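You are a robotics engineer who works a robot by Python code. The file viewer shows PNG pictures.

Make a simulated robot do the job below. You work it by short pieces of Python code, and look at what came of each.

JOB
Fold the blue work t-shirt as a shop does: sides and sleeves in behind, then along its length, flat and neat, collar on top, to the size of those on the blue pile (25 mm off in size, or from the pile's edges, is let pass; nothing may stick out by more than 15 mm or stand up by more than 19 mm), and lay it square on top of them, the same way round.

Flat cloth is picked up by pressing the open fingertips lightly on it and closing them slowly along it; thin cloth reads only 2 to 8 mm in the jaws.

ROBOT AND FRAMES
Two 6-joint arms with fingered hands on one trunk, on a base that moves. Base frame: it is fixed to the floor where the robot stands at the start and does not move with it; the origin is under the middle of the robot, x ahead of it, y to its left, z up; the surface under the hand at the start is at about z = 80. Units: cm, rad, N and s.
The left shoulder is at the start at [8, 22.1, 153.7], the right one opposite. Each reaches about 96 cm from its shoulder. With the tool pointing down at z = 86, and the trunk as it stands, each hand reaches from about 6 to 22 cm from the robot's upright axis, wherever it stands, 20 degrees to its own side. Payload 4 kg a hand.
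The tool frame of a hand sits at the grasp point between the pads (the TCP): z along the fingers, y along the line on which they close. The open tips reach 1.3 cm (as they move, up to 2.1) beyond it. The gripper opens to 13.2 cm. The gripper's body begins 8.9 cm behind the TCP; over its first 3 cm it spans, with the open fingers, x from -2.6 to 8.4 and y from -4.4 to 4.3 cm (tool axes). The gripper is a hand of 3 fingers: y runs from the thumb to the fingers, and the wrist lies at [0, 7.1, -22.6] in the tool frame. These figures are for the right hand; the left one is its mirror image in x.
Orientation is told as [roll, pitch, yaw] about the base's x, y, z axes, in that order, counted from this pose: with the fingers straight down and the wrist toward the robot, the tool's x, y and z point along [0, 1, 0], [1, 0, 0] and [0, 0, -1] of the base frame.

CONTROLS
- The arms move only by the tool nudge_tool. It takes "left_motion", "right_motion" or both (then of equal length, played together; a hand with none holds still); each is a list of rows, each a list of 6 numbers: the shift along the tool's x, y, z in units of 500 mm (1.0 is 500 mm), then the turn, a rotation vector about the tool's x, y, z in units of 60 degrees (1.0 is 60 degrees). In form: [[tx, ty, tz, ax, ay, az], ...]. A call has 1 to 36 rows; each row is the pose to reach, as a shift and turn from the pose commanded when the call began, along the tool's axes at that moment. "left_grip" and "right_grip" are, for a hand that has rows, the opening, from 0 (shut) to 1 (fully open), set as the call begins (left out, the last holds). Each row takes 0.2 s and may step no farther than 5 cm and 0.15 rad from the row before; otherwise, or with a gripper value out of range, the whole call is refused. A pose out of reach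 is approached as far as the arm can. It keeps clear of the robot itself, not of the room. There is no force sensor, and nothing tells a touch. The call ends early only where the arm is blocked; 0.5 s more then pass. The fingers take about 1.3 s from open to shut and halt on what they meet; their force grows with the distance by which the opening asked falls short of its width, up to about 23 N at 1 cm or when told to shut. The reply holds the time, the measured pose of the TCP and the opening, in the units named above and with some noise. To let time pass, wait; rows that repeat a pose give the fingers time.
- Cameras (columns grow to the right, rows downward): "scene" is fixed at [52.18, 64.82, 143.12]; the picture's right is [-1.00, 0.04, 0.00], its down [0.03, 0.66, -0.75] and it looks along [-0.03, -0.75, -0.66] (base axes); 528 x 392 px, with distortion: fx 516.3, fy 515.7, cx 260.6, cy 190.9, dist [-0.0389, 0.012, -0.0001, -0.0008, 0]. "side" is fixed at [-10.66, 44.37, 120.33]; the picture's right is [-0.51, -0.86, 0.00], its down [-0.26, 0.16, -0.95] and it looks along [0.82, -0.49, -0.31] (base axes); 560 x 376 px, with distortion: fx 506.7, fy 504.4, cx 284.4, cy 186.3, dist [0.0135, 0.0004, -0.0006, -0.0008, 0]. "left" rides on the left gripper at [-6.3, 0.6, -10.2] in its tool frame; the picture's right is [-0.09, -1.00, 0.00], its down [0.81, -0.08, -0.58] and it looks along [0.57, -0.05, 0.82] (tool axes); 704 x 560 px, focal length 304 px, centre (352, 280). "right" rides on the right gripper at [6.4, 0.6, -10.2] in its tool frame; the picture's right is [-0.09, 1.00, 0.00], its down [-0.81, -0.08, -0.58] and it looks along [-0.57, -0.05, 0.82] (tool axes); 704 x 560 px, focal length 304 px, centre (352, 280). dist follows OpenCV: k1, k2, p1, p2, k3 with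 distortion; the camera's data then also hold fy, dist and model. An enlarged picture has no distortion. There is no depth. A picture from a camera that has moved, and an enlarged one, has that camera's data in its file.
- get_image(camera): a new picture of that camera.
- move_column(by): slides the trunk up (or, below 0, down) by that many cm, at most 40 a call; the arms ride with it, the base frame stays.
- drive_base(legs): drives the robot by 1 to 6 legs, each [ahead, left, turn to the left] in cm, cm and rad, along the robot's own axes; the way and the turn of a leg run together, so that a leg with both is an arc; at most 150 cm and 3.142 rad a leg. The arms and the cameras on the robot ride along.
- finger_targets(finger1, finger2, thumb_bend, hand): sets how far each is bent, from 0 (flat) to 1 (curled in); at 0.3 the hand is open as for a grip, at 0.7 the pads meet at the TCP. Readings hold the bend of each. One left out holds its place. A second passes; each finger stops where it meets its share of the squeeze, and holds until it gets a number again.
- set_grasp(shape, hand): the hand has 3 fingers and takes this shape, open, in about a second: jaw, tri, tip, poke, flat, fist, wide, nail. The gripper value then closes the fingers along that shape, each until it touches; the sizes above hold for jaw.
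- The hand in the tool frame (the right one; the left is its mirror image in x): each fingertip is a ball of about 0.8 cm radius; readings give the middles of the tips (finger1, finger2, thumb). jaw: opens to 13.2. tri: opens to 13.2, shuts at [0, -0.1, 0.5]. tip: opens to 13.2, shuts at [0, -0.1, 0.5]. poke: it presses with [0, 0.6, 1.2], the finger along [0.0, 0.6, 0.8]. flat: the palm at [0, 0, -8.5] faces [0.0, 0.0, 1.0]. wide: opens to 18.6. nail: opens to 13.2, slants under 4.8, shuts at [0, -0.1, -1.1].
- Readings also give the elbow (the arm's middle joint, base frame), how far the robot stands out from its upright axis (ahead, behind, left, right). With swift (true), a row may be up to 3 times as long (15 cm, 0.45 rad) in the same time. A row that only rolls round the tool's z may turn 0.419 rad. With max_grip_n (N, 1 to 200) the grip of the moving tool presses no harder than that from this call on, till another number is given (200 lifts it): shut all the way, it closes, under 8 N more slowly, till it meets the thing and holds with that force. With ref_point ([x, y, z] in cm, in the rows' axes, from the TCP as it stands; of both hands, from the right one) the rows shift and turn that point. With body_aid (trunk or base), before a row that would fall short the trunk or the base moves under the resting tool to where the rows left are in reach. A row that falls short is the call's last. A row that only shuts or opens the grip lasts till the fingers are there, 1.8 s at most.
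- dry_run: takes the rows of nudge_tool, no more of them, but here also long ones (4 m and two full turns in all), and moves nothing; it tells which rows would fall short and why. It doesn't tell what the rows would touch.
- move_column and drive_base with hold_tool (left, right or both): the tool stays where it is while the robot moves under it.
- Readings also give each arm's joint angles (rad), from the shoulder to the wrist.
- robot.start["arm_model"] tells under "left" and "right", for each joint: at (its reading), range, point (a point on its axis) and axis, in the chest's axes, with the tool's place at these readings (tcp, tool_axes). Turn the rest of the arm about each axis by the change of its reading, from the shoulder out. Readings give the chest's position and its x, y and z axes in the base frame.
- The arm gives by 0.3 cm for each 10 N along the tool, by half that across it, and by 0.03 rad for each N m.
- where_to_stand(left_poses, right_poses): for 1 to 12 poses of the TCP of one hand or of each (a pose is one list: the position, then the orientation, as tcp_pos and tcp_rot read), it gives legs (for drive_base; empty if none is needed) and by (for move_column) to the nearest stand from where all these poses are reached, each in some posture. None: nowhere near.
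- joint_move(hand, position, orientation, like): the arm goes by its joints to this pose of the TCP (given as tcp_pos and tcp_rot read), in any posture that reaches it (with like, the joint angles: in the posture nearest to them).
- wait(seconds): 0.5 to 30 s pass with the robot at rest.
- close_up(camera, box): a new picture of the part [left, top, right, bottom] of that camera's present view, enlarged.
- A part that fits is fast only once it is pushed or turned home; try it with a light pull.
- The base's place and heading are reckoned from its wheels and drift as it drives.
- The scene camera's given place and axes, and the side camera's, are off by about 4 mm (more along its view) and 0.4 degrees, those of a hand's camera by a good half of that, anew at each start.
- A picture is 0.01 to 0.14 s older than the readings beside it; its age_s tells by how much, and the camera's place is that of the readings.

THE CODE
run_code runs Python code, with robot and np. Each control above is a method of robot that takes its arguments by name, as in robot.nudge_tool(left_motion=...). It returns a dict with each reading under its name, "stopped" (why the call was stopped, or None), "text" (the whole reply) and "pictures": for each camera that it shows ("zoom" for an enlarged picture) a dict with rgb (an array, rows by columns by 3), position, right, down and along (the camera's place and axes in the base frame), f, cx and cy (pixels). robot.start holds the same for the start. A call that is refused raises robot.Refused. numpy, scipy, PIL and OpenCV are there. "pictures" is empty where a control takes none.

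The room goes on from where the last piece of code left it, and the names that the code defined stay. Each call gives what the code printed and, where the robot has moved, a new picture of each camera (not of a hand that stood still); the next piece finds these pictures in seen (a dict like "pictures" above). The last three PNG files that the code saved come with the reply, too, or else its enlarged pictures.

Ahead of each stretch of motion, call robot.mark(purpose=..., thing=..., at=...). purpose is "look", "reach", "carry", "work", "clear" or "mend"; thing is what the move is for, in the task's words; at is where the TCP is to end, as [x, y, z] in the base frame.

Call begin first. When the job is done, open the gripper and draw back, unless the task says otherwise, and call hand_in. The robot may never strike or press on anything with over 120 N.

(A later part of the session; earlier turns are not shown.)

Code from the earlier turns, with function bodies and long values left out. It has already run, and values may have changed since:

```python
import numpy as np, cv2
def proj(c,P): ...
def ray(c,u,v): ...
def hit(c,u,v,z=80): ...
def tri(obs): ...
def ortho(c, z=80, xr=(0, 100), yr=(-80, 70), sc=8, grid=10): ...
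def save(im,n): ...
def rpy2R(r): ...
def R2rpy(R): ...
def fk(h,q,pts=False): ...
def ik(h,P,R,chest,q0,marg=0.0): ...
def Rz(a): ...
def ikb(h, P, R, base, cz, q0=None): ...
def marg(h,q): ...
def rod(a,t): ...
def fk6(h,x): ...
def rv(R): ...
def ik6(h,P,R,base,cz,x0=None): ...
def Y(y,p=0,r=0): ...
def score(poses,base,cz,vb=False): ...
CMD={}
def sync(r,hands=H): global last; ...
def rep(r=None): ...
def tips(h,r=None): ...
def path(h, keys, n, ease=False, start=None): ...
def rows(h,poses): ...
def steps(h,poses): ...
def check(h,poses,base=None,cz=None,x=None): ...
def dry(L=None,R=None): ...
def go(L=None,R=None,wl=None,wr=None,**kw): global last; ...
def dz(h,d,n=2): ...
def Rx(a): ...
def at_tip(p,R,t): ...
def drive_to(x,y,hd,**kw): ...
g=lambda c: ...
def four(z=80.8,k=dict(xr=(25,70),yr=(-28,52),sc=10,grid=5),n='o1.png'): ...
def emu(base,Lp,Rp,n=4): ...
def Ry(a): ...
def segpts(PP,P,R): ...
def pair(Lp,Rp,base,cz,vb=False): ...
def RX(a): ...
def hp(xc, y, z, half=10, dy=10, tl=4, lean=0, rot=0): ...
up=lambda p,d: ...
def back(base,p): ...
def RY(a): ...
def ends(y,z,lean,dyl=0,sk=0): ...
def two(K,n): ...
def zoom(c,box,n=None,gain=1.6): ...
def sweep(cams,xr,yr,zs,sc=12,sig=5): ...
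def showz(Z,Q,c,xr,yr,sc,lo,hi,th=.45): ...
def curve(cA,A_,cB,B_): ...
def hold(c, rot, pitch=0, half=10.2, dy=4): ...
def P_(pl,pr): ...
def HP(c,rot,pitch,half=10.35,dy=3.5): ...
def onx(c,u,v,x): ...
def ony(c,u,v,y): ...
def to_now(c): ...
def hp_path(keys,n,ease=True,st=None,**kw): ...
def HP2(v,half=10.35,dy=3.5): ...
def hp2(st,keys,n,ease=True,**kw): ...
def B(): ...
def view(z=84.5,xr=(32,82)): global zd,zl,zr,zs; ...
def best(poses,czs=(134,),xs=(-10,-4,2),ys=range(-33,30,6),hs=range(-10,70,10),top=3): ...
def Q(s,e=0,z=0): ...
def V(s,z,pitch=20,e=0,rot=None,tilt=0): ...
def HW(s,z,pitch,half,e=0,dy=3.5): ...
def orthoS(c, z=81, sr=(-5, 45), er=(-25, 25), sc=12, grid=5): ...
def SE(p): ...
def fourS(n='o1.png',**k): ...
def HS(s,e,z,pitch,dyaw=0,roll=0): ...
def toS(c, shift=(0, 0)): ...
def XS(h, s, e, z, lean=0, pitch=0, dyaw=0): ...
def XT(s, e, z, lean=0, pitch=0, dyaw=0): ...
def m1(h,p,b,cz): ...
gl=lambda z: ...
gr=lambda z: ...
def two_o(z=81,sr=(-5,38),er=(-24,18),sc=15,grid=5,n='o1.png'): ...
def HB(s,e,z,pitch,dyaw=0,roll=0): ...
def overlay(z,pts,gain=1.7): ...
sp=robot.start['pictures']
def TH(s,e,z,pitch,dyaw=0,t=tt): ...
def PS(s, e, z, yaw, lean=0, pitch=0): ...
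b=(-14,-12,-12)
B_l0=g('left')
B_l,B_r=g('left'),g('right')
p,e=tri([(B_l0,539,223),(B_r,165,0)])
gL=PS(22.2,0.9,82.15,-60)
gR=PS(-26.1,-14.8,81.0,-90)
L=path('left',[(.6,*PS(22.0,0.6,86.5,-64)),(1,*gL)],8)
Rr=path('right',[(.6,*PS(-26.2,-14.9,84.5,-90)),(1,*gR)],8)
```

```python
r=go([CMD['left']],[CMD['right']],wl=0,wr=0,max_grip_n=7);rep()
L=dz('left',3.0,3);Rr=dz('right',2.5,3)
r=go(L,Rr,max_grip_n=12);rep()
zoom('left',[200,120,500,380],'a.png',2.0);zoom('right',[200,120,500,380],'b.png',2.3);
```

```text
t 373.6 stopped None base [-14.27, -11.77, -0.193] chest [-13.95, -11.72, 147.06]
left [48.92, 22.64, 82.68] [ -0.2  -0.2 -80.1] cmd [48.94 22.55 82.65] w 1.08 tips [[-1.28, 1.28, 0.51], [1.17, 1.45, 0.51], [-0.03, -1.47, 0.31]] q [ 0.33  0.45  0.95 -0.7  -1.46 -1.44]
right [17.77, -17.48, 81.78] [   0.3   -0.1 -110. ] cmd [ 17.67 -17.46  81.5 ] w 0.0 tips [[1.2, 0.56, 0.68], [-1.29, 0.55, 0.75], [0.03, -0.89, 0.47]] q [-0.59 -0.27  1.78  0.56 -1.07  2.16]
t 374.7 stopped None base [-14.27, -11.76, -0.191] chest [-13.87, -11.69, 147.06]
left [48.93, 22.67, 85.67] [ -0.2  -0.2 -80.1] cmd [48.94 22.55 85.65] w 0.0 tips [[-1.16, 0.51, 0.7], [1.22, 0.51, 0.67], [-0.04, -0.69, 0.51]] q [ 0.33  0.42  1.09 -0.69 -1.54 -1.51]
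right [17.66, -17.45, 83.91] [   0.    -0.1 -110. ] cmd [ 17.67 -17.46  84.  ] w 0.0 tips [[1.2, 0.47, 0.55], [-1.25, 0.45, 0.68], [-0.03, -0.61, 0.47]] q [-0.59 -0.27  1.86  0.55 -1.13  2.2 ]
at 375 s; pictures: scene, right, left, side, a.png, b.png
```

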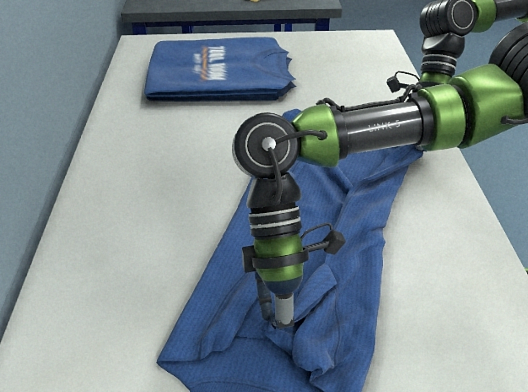

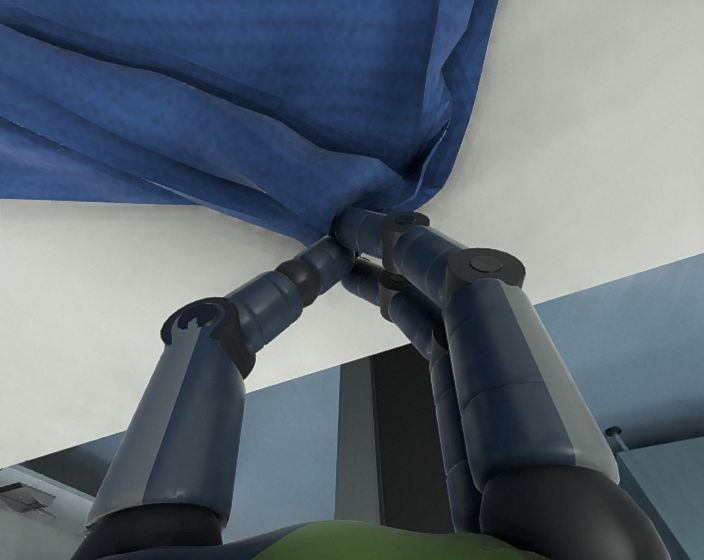

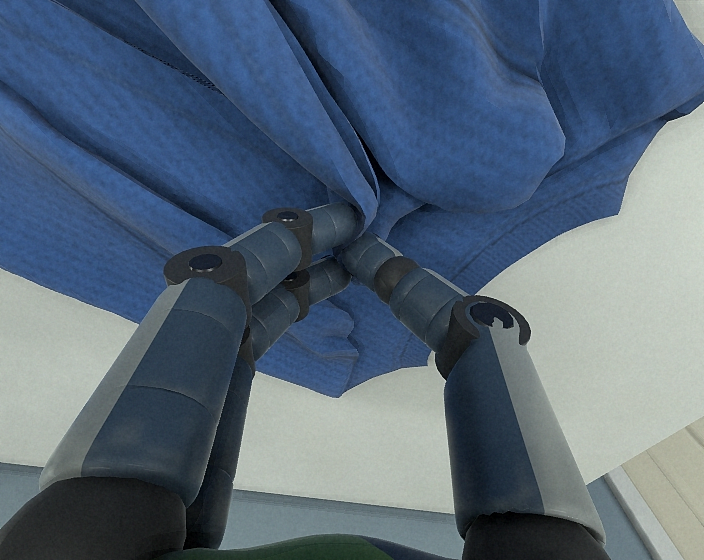

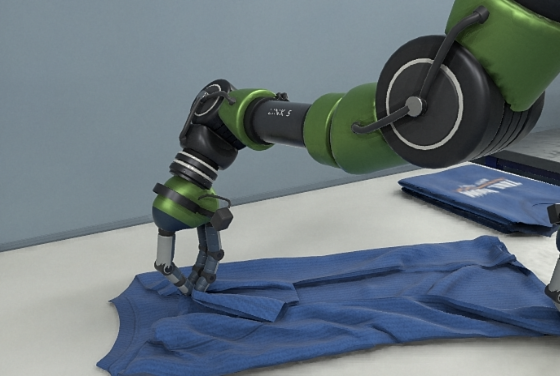

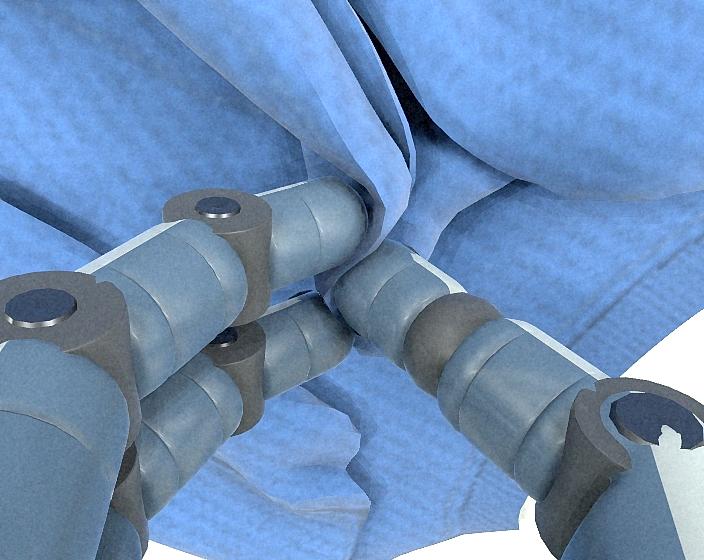

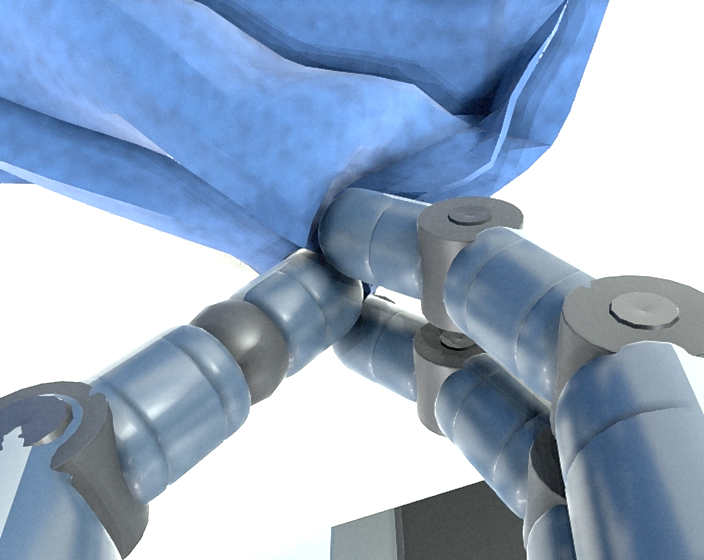

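```python
for yaw in (-65,-75,-85):
    print(yaw,[m1('left',PS(18.5,-9,105,yaw,ln),b,147) for ln in (-30,-20,-10,0)])
aL=PS(18.5,-9.5,105,-75,-22);aR=PS(-32.5,-9.5,93,-90,-10)
L=path('left',[(.45,*PS(20.5,-3.5,96,-68,-10)),(1,*aL)],12,ease=True);Rr=path('right',[(.45,*PS(-29.5,-12.5,88.5,-90,-4)),(1,*aR)],12,ease=True)
check('left',L,B());check('right',Rr,B())
robot.mark(purpose='mend',thing='blue work t-shirt',at=list(map(float,aL[0])))
r=go(L,Rr);rep()
```

```text
-65 [0.31, 0.22, 0.11, 0.03]
-75 [0.29, 0.34, 0.21, 0.12]
-85 [0.28, 0.32, 0.31, 0.2]
left steps (np.float64(2.51), np.float64(0.049)) err 0.00 margin 0.32 elbow z 110 wrist x 49
right steps (np.float64(1.38), np.float64(0.019)) err 0.01 margin 0.39 elbow z 110 wrist x 15
t 378.2 stopped None base [-14.27, -11.76, -0.191] chest [-13.98, -11.7, 147.06]
left [37.72, 22.83, 105.48] [ 21.1  -5.6 -96. ] cmd [ 37.72  22.7  105.46] w 0.0 tips [[-1.16, 0.51, 0.7], [1.22, 0.51, 0.67], [0.0, -0.65, 0.46]] q [ 0.51 -0.02  2.24 -0.42 -1.65 -2.  ]
right [20.41, -25.17, 93.45] [  10.    -0.2 -109.9] cmd [ 20.38 -25.26  93.49] w 0.0 tips [[1.22, 0.27, 0.34], [-1.25, 0.45, 0.68], [0.02, -0.4, 0.29]] q [-0.37 -0.34  2.17  0.52 -1.34  2.05]
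at 378 s; pictures: scene, right, left, side
```

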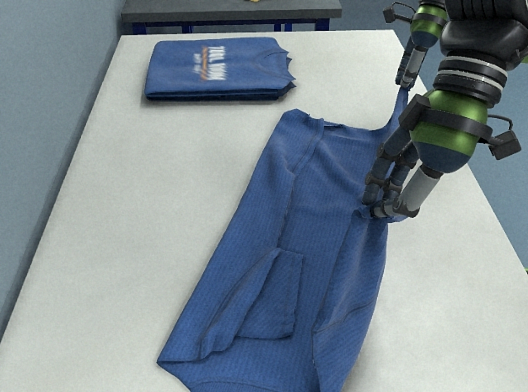

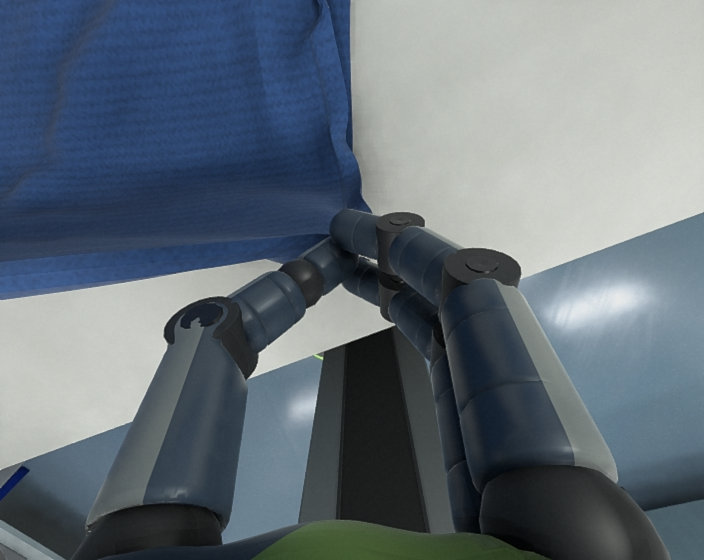

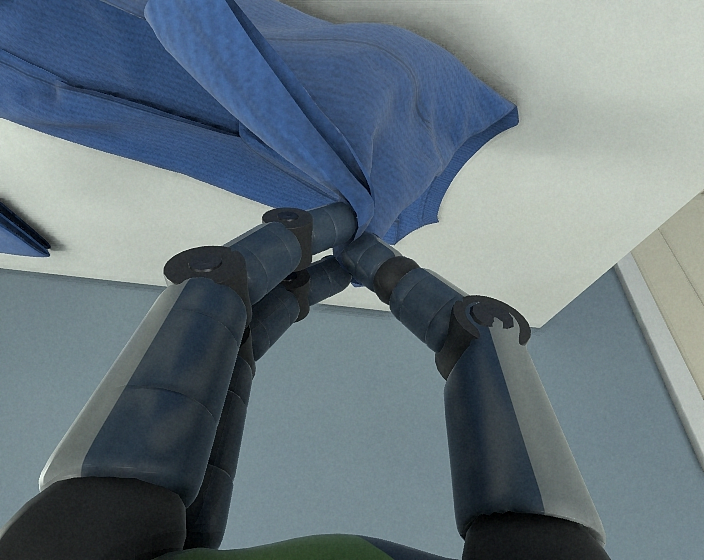

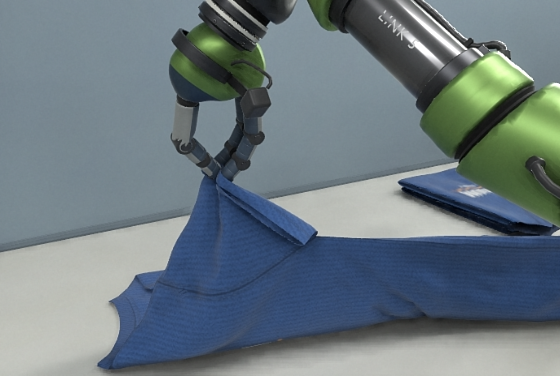

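```python
cr=g('right');cl=g('left');cs=g('scene')
save(np.hstack([orthoS(cr,z=80.6,sr=(-42,-4),er=(-20,18),sc=16),orthoS(cl,z=81,sr=(0,38),er=(-20,18),sc=16)]),'o1.png')
save(orthoS(cs,z=81.3,sr=(-40,40),er=(-22,22),sc=12),'a.png')
zoom('scene',[270,50,440,190],'b.png',1.7);
```

```text
at 378 s; pictures: o1.png, a.png, b.png
```

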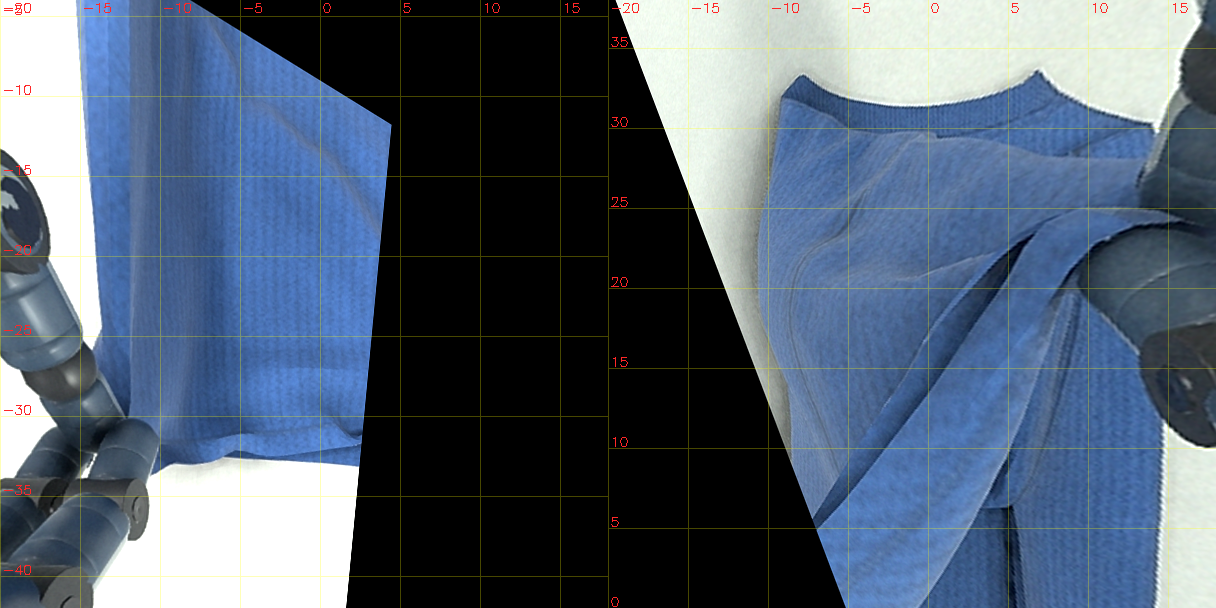

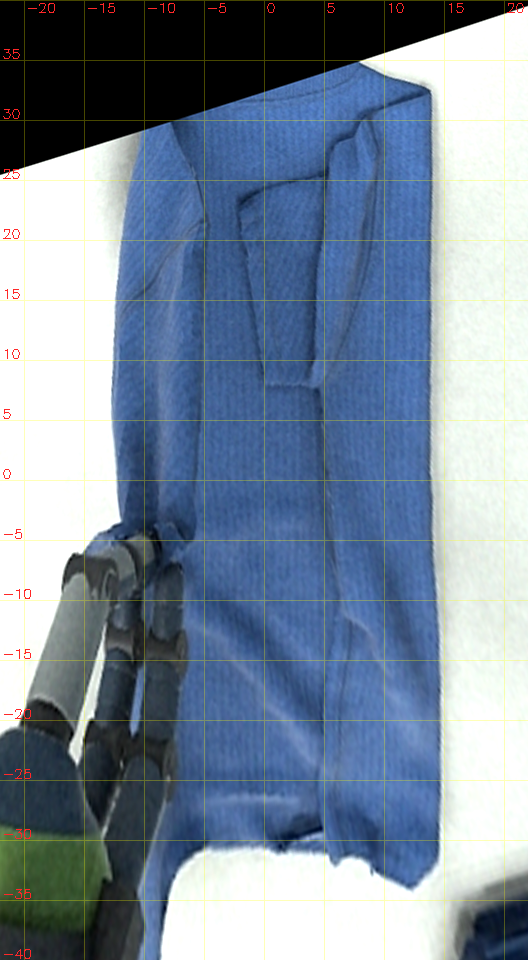

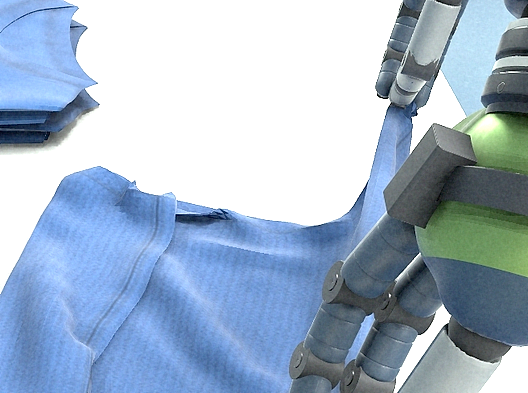

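```python
save(np.hstack([ortho(sp['left'],z=80.4,xr=(0,95),yr=(-30,60),sc=8,grid=5),ortho(sp['right'],z=80.4,xr=(0,95),yr=(-30,60),sc=8,grid=5)]),'a.png')
zoom('right',[230,0,430,230],'b.png',2.4)
im=(255*(np.clip(B_l0['rgb'][170:440,280:480]/255.*1.9,0,1))**.8).astype(np.uint8);save(cv2.resize(im,None,fx=3.5,fy=3.5,interpolation=cv2.INTER_CUBIC),'c.png')
```

```text
at 378 s; pictures: a.png, b.png, c.png
```

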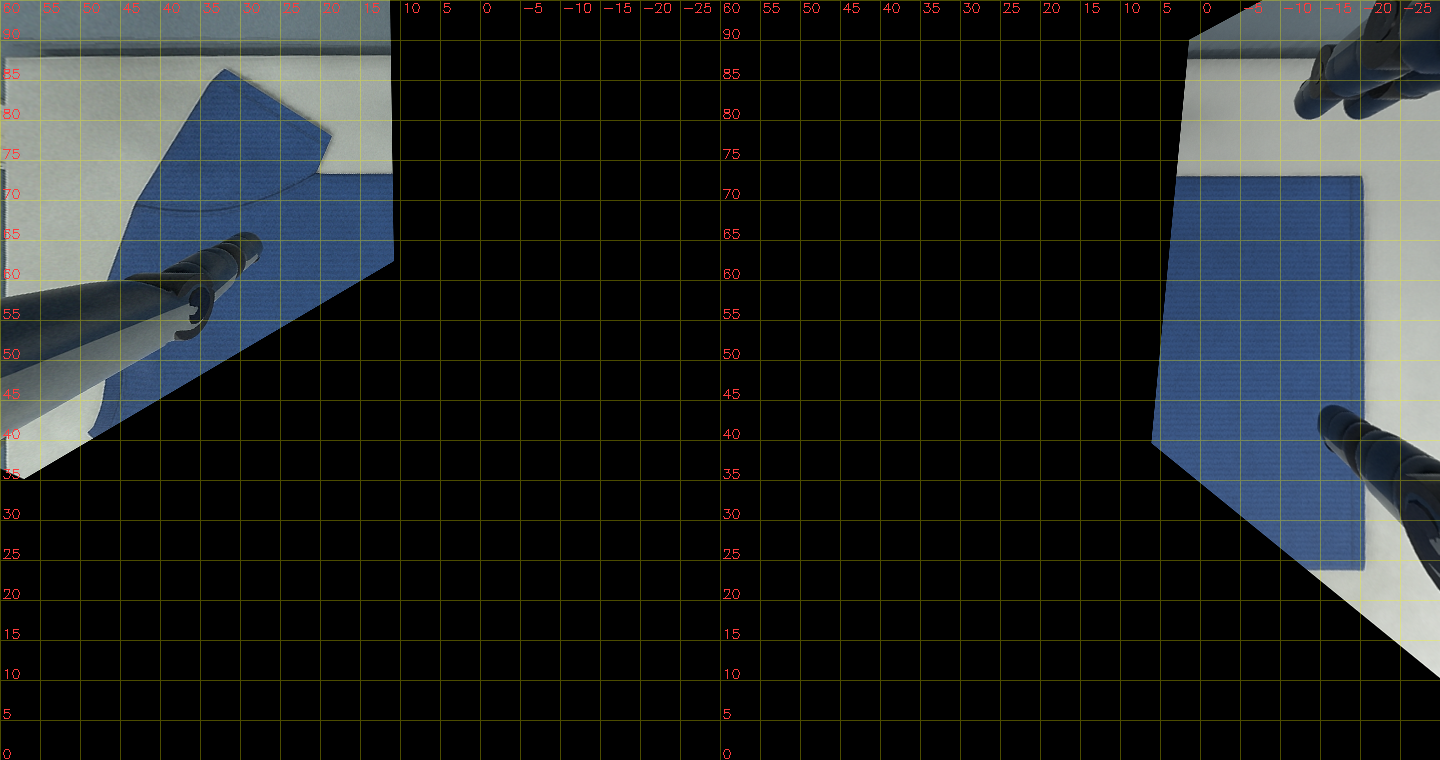

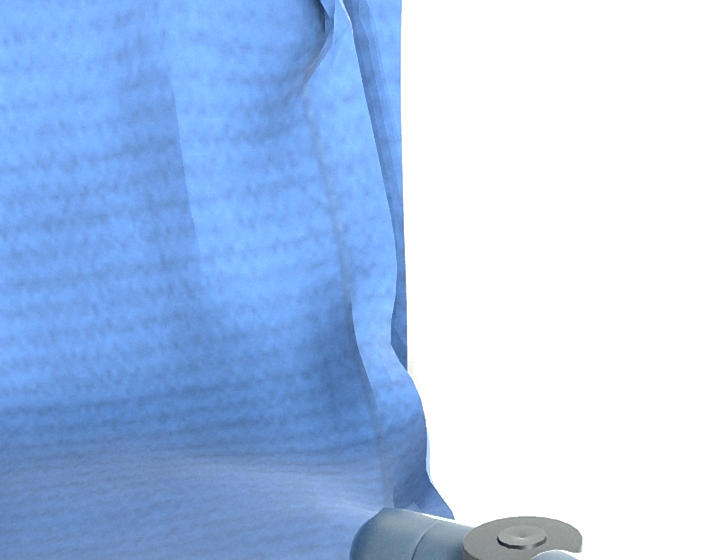

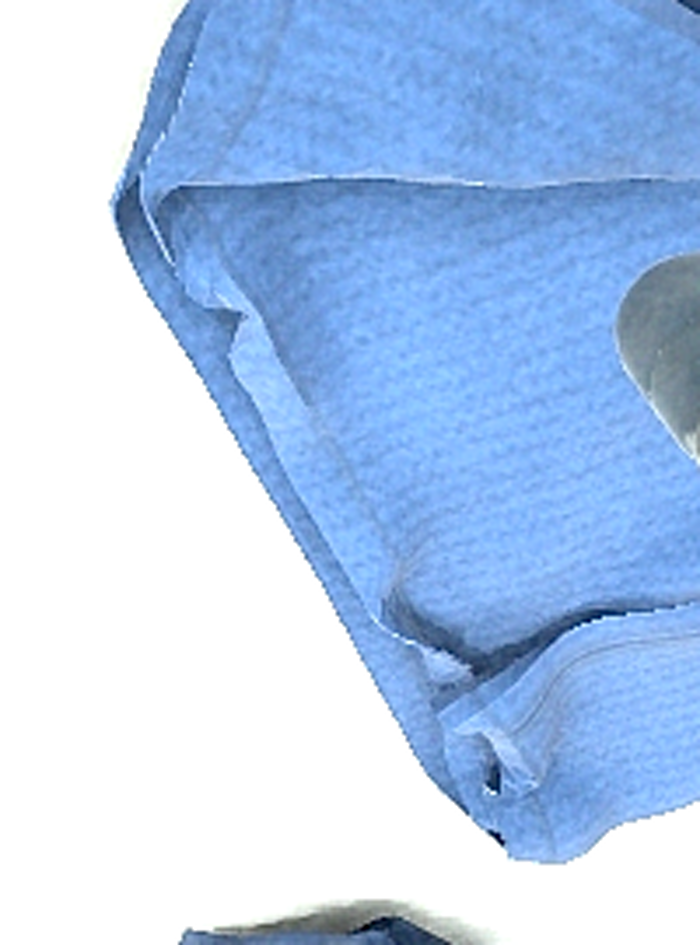

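```python
for ln in (0,10,20,30):print(ln,m1('left',PS(16.8,9.1,83.8,-80,ln),b,147),m1('right',PS(-34,-2.2,82.4,-90,ln),b,147))
KL=[(.22,*PS(17.2,-14.3,102,-78,-18)),(.6,*PS(16.9,-3.0,94.5,-80,2)),(1,*PS(16.8,9.1,84.0,-80,20))]
KR=[(.22,*PS(-33.6,-13.2,90.3,-90,-5)),(.6,*PS(-34,-7.8,87.3,-90,10)),(1,*PS(-34,-2.2,82.6,-90,25))]
L=path('left',KL,20,ease=True);Rr=path('right',KR,20,ease=True)
check('left',L,B());check('right',Rr,B());print(dry(L,Rr)['text'])
```

```text
0 0.57 0.65
10 0.15 0.52
20 -31.84 0.41
30 -11.73 0.34
left steps (np.float64(2.89), np.float64(0.069)) err 32.28 margin 0.02 elbow z 109 wrist x 67
right steps (np.float64(1.32), np.float64(0.048)) err 0.01 margin 0.36 elbow z 109 wrist x 34
left hand would fall short: row 19, 20 (row 19: the arm is stretched; short by 1.3 cm and 0.017 rad; the last pose is in reach with the trunk moved by -20.0 cm; with body_aid the robot looks for a place from which the rows are in reach)
left fingertips at the last pose, as now bent (base frame): [[53.5, 14.5, 84.2], [55.7, 14.1, 83.5], [54.9, 15.4, 84.1]]
right fingertips at the last pose, as now bent (base frame): [[27.8, -29.8, 82.2], [25.6, -29.1, 83.0], [27.0, -28.8, 82.8]]
at 378 s; pictures: scene, side
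```

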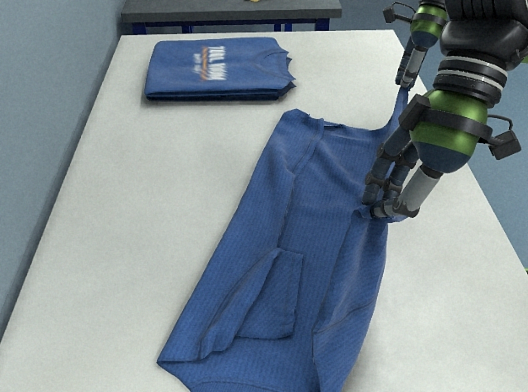

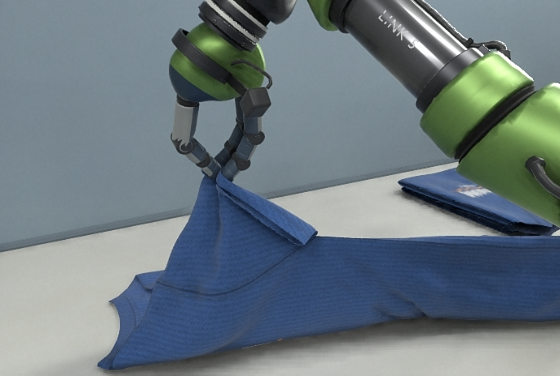

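```python
KL=[(.22,*PS(17.2,-14.3,102,-78,-18)),(.6,*PS(16.9,-3.0,94.5,-83,-5)),(1,*PS(16.8,9.1,84.2,-88,5))]
L=path('left',KL,20,ease=True)
check('left',L,B());print(dry(L,Rr)['text'][:60])
robot.mark(purpose='work',thing='blue work t-shirt',at=list(map(float,L[-1][0])))
r=go(L,Rr);rep()
cr=g('right');cl=g('left');cs=g('scene')
save(np.hstack([orthoS(cr,z=81.2,sr=(-42,-4),er=(-20,18),sc=16),orthoS(cl,z=81.5,sr=(0,38),er=(-20,18),sc=16)]),'o1.png')
save(orthoS(cs,z=81.3,sr=(-40,40),er=(-22,22),sc=12),'a.png')
```

```text
left steps (np.float64(2.88), np.float64(0.045)) err 0.01 margin 0.27 elbow z 109 wrist x 55
every row is in reach
left fingertips at the last pose, as n
t 383.0 stopped None base [-14.27, -11.76, -0.191] chest [-13.77, -11.74, 147.06]
left [54.86, 14.75, 84.78] [  -4.9    0.  -108. ] cmd [54.84 14.66 84.7 ] w 0.0 tips [[-1.16, 0.51, 0.7], [1.22, 0.51, 0.67], [0.0, -0.65, 0.46]] q [ 0.17  0.57  0.81 -0.72 -1.3  -1.73]
right [26.93, -29.21, 83.05] [ -25.    -0.2 -109.8] cmd [ 27.   -29.27  83.05] w 0.0 tips [[1.22, 0.27, 0.34], [-1.25, 0.45, 0.68], [0.02, -0.4, 0.29]] q [-0.1   0.18  1.3   0.78 -1.65  1.98]
at 383 s; pictures: scene, right, left, side, o1.png, a.png
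```

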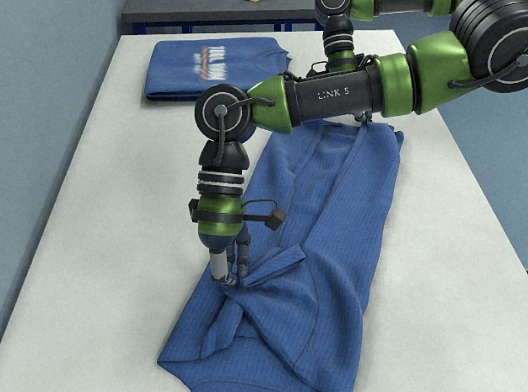

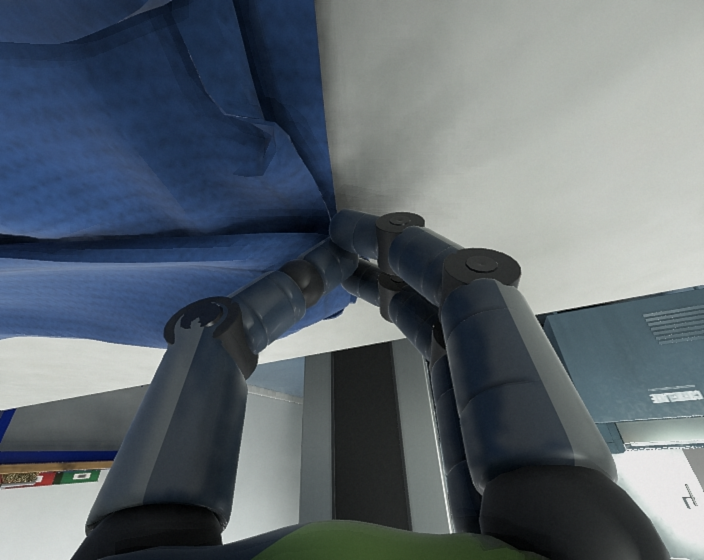

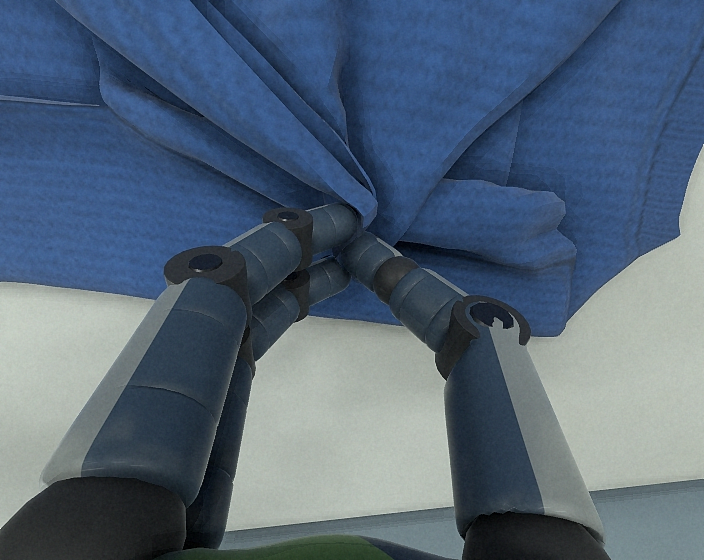

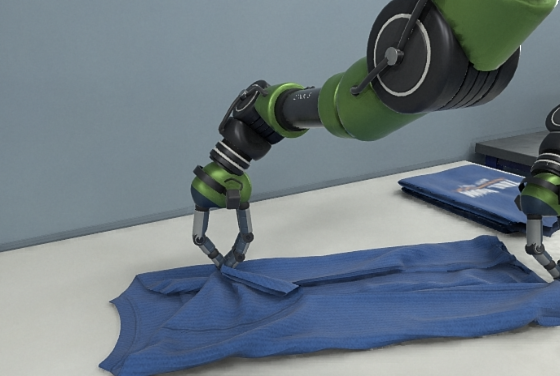

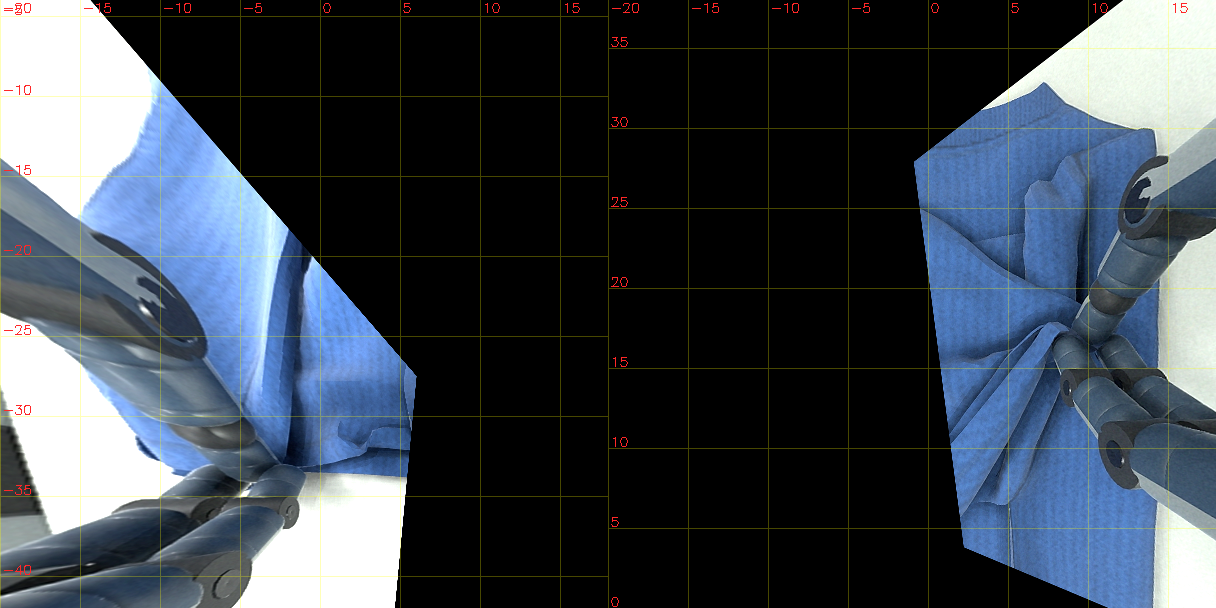

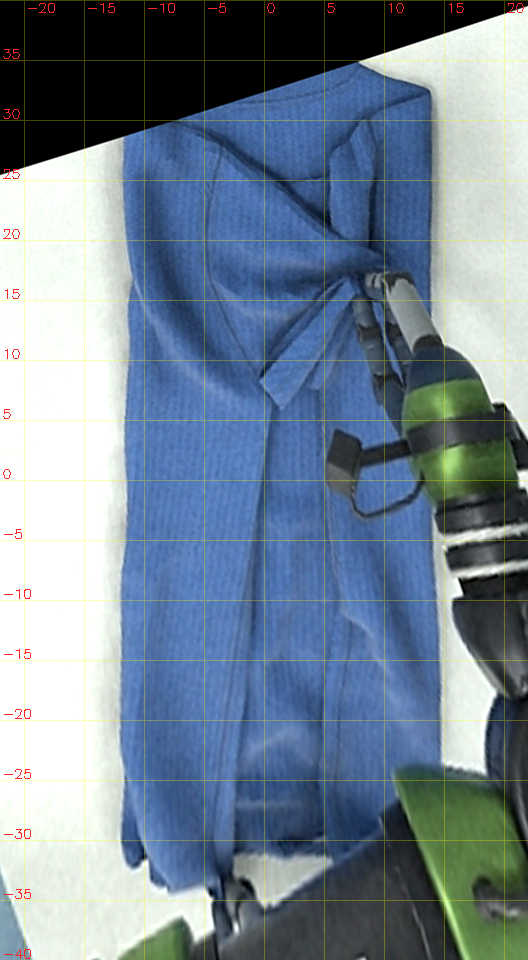

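```python
zb=zoom('side',[90,235,330,376],'a.png',1.7)
zc=zoom('side',[320,225,560,376],'b.png',1.7)
za=zoom('scene',[150,200,410,392],'c.png',1.7)
```

```text
at 383 s; pictures: a.png, b.png, c.png
```

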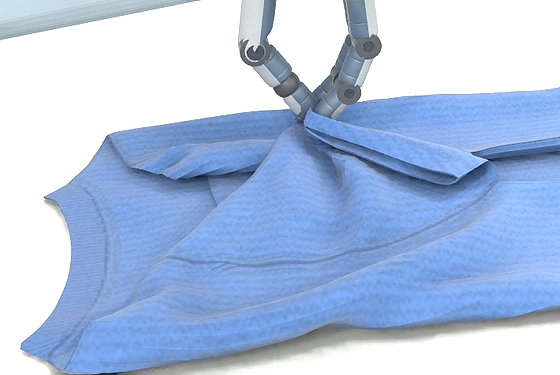

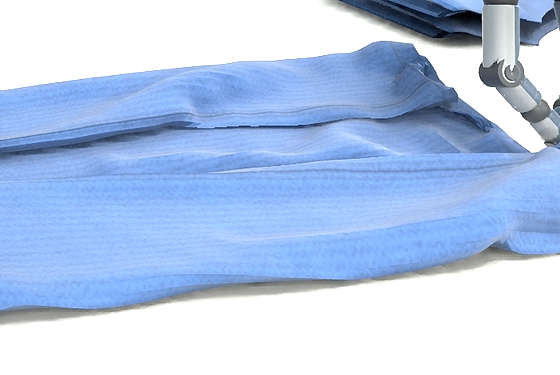

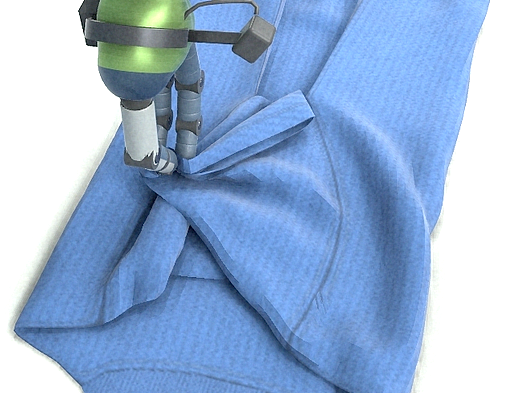

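```python
KL=[(.5,*PS(17.0,-8,102,-80,-14)),(1,*PS(16.8,-19,95.3,-80,-12))]
KR=[(.5,*PS(-34,-10.5,92,-90,0)),(1,*PS(-34.2,-17,87.0,-90,-8))]
L=path('left',KL,16,ease=True);Rr=path('right',KR,16,ease=True)
check('left',L,B());check('right',Rr,B())
robot.mark(purpose='mend',thing='blue work t-shirt',at=list(map(float,L[-1][0])))
r=go(L,Rr);rep()
cr=g('right');cl=g('left');cs=g('scene')
save(orthoS(cs,z=80.6,sr=(-40,40),er=(-26,22),sc=12),'a.png')
zb=zoom('side',[90,160,560,376],'b.png',1.7)
```

```text
left steps (np.float64(3.75), np.float64(0.06)) err 0.01 margin 0.31 elbow z 109 wrist x 53
right steps (np.float64(1.92), np.float64(0.065)) err 0.00 margin 0.35 elbow z 109 wrist x 32
t 386.9 stopped None base [-14.27, -11.76, -0.191] chest [-14.05, -11.71, 147.06]
left [28.23, 24.41, 95.85] [  11.8   -2.2 -100.2] cmd [28.29 24.32 95.79] w 0.0 tips [[-1.16, 0.51, 0.7], [1.22, 0.51, 0.67], [0.0, -0.65, 0.46]] q [ 0.6  -0.28  2.2  -0.45 -1.4  -2.12]
right [12.7, -24.24, 87.55] [   7.9   -0.4 -110. ] cmd [ 12.76 -24.3   87.5 ] w 0.0 tips [[1.22, 0.27, 0.34], [-1.25, 0.45, 0.68], [0.02, -0.4, 0.29]] q [-0.48 -0.53  2.13  0.53 -1.11  2.04]
at 387 s; pictures: scene, right, left, side, a.png, b.png
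```

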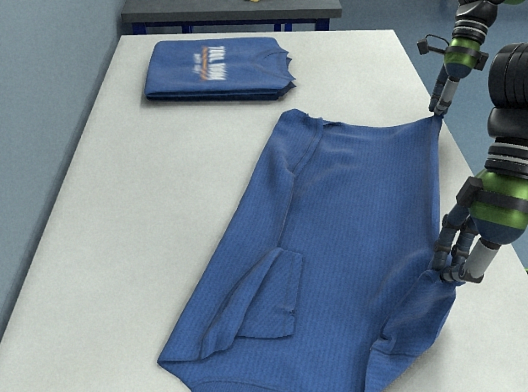

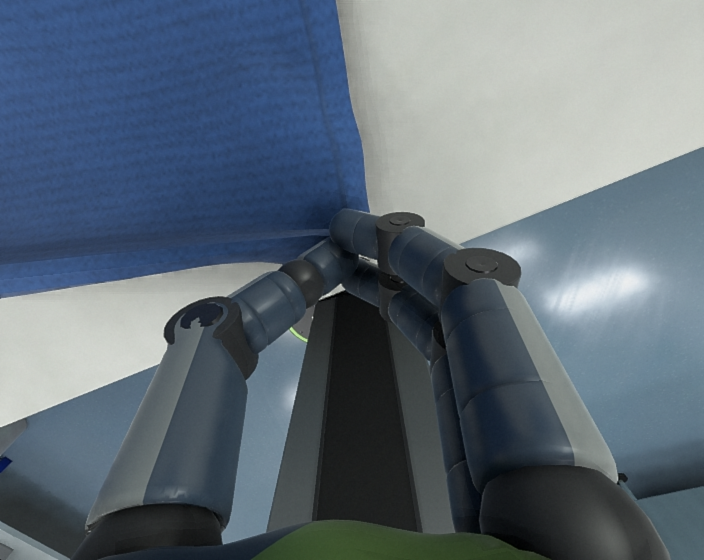

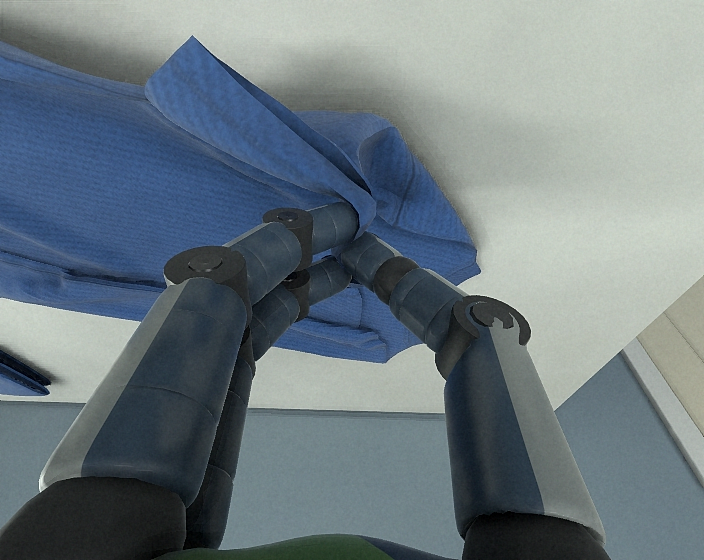

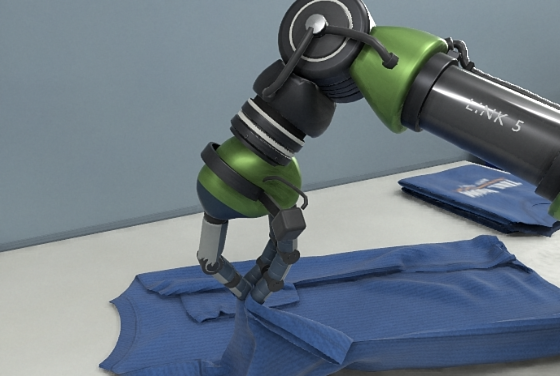

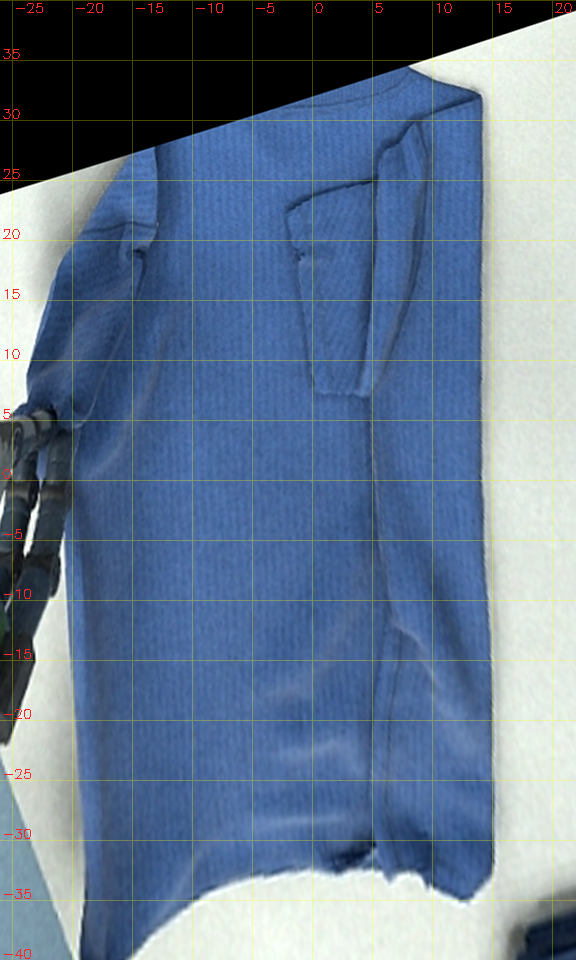

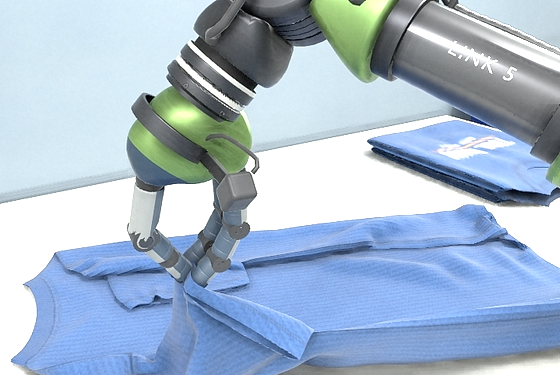

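```python
KL=[(.25,*PS(16.6,-13.6,99.3,-80,-14)),(.62,*PS(16.4,-4.0,92.3,-84,-4)),(1,*PS(16.2,5.7,84.2,-88,6))]
KR=[(.25,*PS(-34.2,-12.8,90.3,-90,-3)),(.62,*PS(-34.2,-7.6,87.0,-90,11)),(1,*PS(-34.2,-2.5,82.4,-90,25))]
L=path('left',KL,18,ease=True);Rr=path('right',KR,18,ease=True)
check('left',L,B());check('right',Rr,B())
robot.mark(purpose='work',thing='blue work t-shirt',at=list(map(float,L[-1][0])))
r=go(L,Rr);rep()
cr=g('right');cl=g('left');cs=g('scene')
save(orthoS(cs,z=81.3,sr=(-40,40),er=(-22,22),sc=12),'a.png')
zb=zoom('side',[90,200,560,376],'b.png',1.7)
```

```text
left steps (np.float64(2.6), np.float64(0.047)) err 0.01 margin 0.33 elbow z 109 wrist x 51
right steps (np.float64(1.3), np.float64(0.052)) err 0.00 margin 0.36 elbow z 109 wrist x 33
t 391.2 stopped None base [-14.27, -11.76, -0.191] chest [-13.78, -11.74, 147.06]
left [51.45, 15.33, 84.76] [  -5.8    0.1 -108.1] cmd [51.45 15.26 84.7 ] w 0.0 tips [[-1.16, 0.51, 0.7], [1.22, 0.51, 0.67], [0.0, -0.65, 0.46]] q [ 0.18  0.45  1.01 -0.71 -1.36 -1.79]
right [26.57, -29.27, 82.92] [ -24.7   -0.2 -109.8] cmd [ 26.65 -29.35  82.85] w 0.0 tips [[1.22, 0.27, 0.34], [-1.24, 0.34, 0.53], [0.02, -0.4, 0.29]] q [-0.1   0.16  1.31  0.78 -1.65  1.97]
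at 391 s; pictures: scene, right, left, side, a.png, b.png
```

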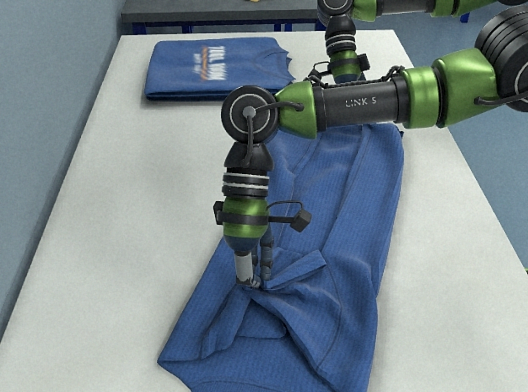

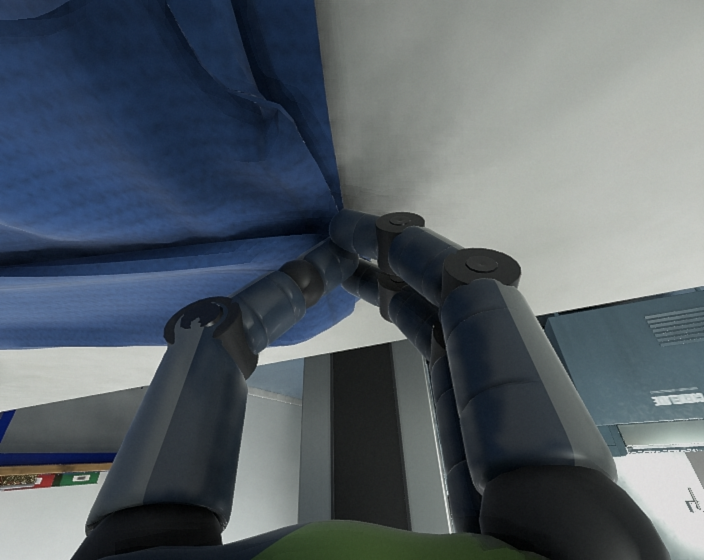

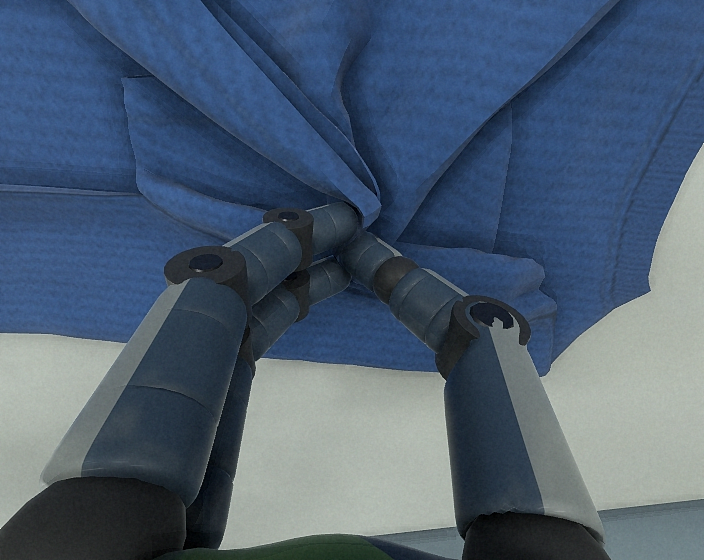

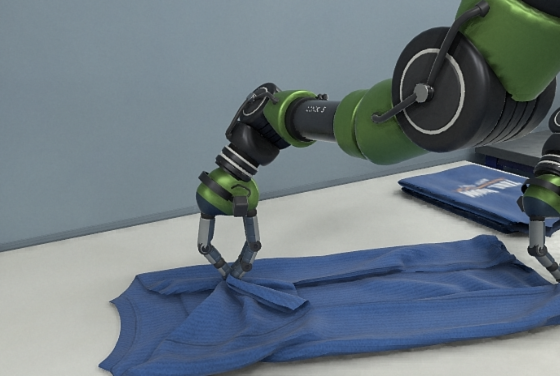

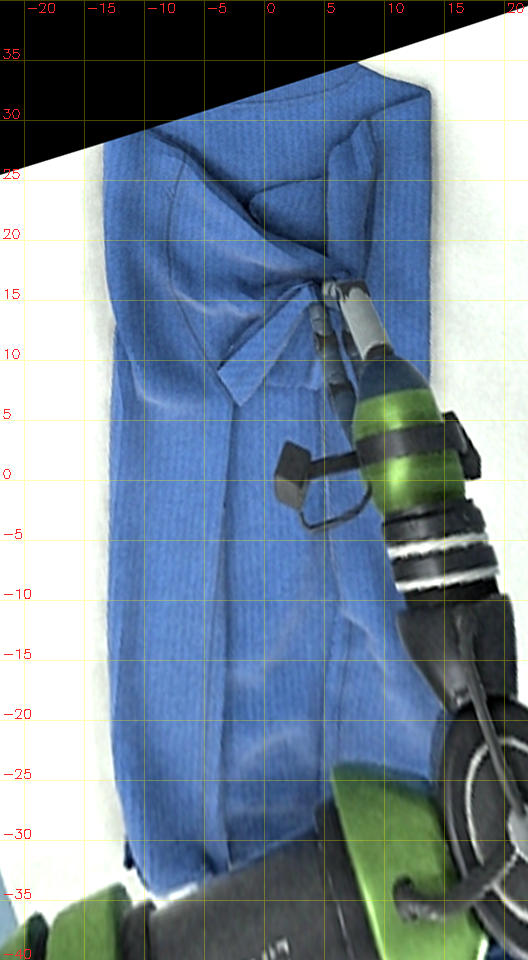

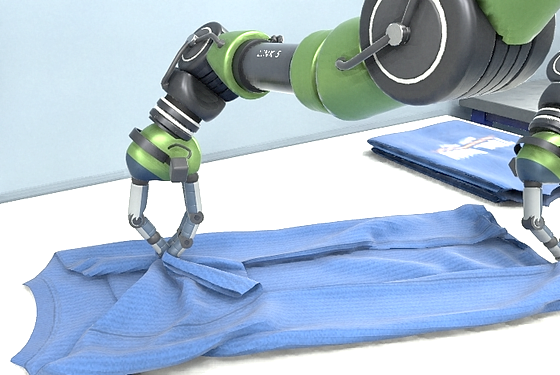

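```python
robot.mark(purpose='clear',thing='blue work t-shirt',at=list(map(float,PS(14,2,96,-88)[0])))
L=[PS(16.0,6.0,83.8,-88,6)]*1+[PS(16,6.0,83.8,-88,6)]*2;Rr=[PS(-34.2,-2.3,82.2,-90,25)]*3
r=go(L,Rr,wl=5.5,wr=4.5)
L=path('left',[(.35,*PS(16,6.8,87.5,-88,4)),(1,*PS(14,0,97,-90,0))],8);Rr=path('right',[(.35,*PS(-34.2,-0.6,86,-90,20)),(1,*PS(-29,2,97,-90,0))],8)
check('left',L,B());check('right',Rr,B())
r=go(L,Rr,wl=8,wr=8);rep()
C_l,C_r,C_s=g('left'),g('right'),g('scene')
save(np.hstack([orthoS(C_r,z=81.5,sr=(-42,-4),er=(-20,18),sc=17),orthoS(C_l,z=82,sr=(-2,36),er=(-20,18),sc=17)]),'o1.png')
zb=zoom('side',[90,235,330,376],'a.png',1.7)
```

```text
left steps (np.float64(3.09), np.float64(0.017)) err 0.00 margin 0.37 elbow z 111 wrist x 52
right steps (np.float64(2.98), np.float64(0.086)) err 0.00 margin 0.32 elbow z 110 wrist x 33
t 394.5 stopped None base [-14.27, -11.76, -0.193] chest [-13.85, -11.72, 147.06]
left [45.23, 15.25, 97.55] [   0.     0.2 -110. ] cmd [45.29 15.16 97.5 ] w 7.94 tips [[-1.2, 4.74, 0.55], [1.19, 4.8, 0.51], [0.1, -4.92, 0.42]] q [ 0.19  0.21  1.74 -0.65 -1.64 -2.07]
right [32.42, -25.82, 97.47] [   0.1   -0.2 -110. ] cmd [ 32.46 -25.94  97.5 ] w 8.03 tips [[1.3, 4.71, 0.47], [-1.16, 4.74, 0.51], [-0.03, -4.95, 0.43]] q [-0.25  0.1   1.88  0.63 -1.64  2.13]
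at 395 s; pictures: scene, right, left, side, o1.png, a.png
```

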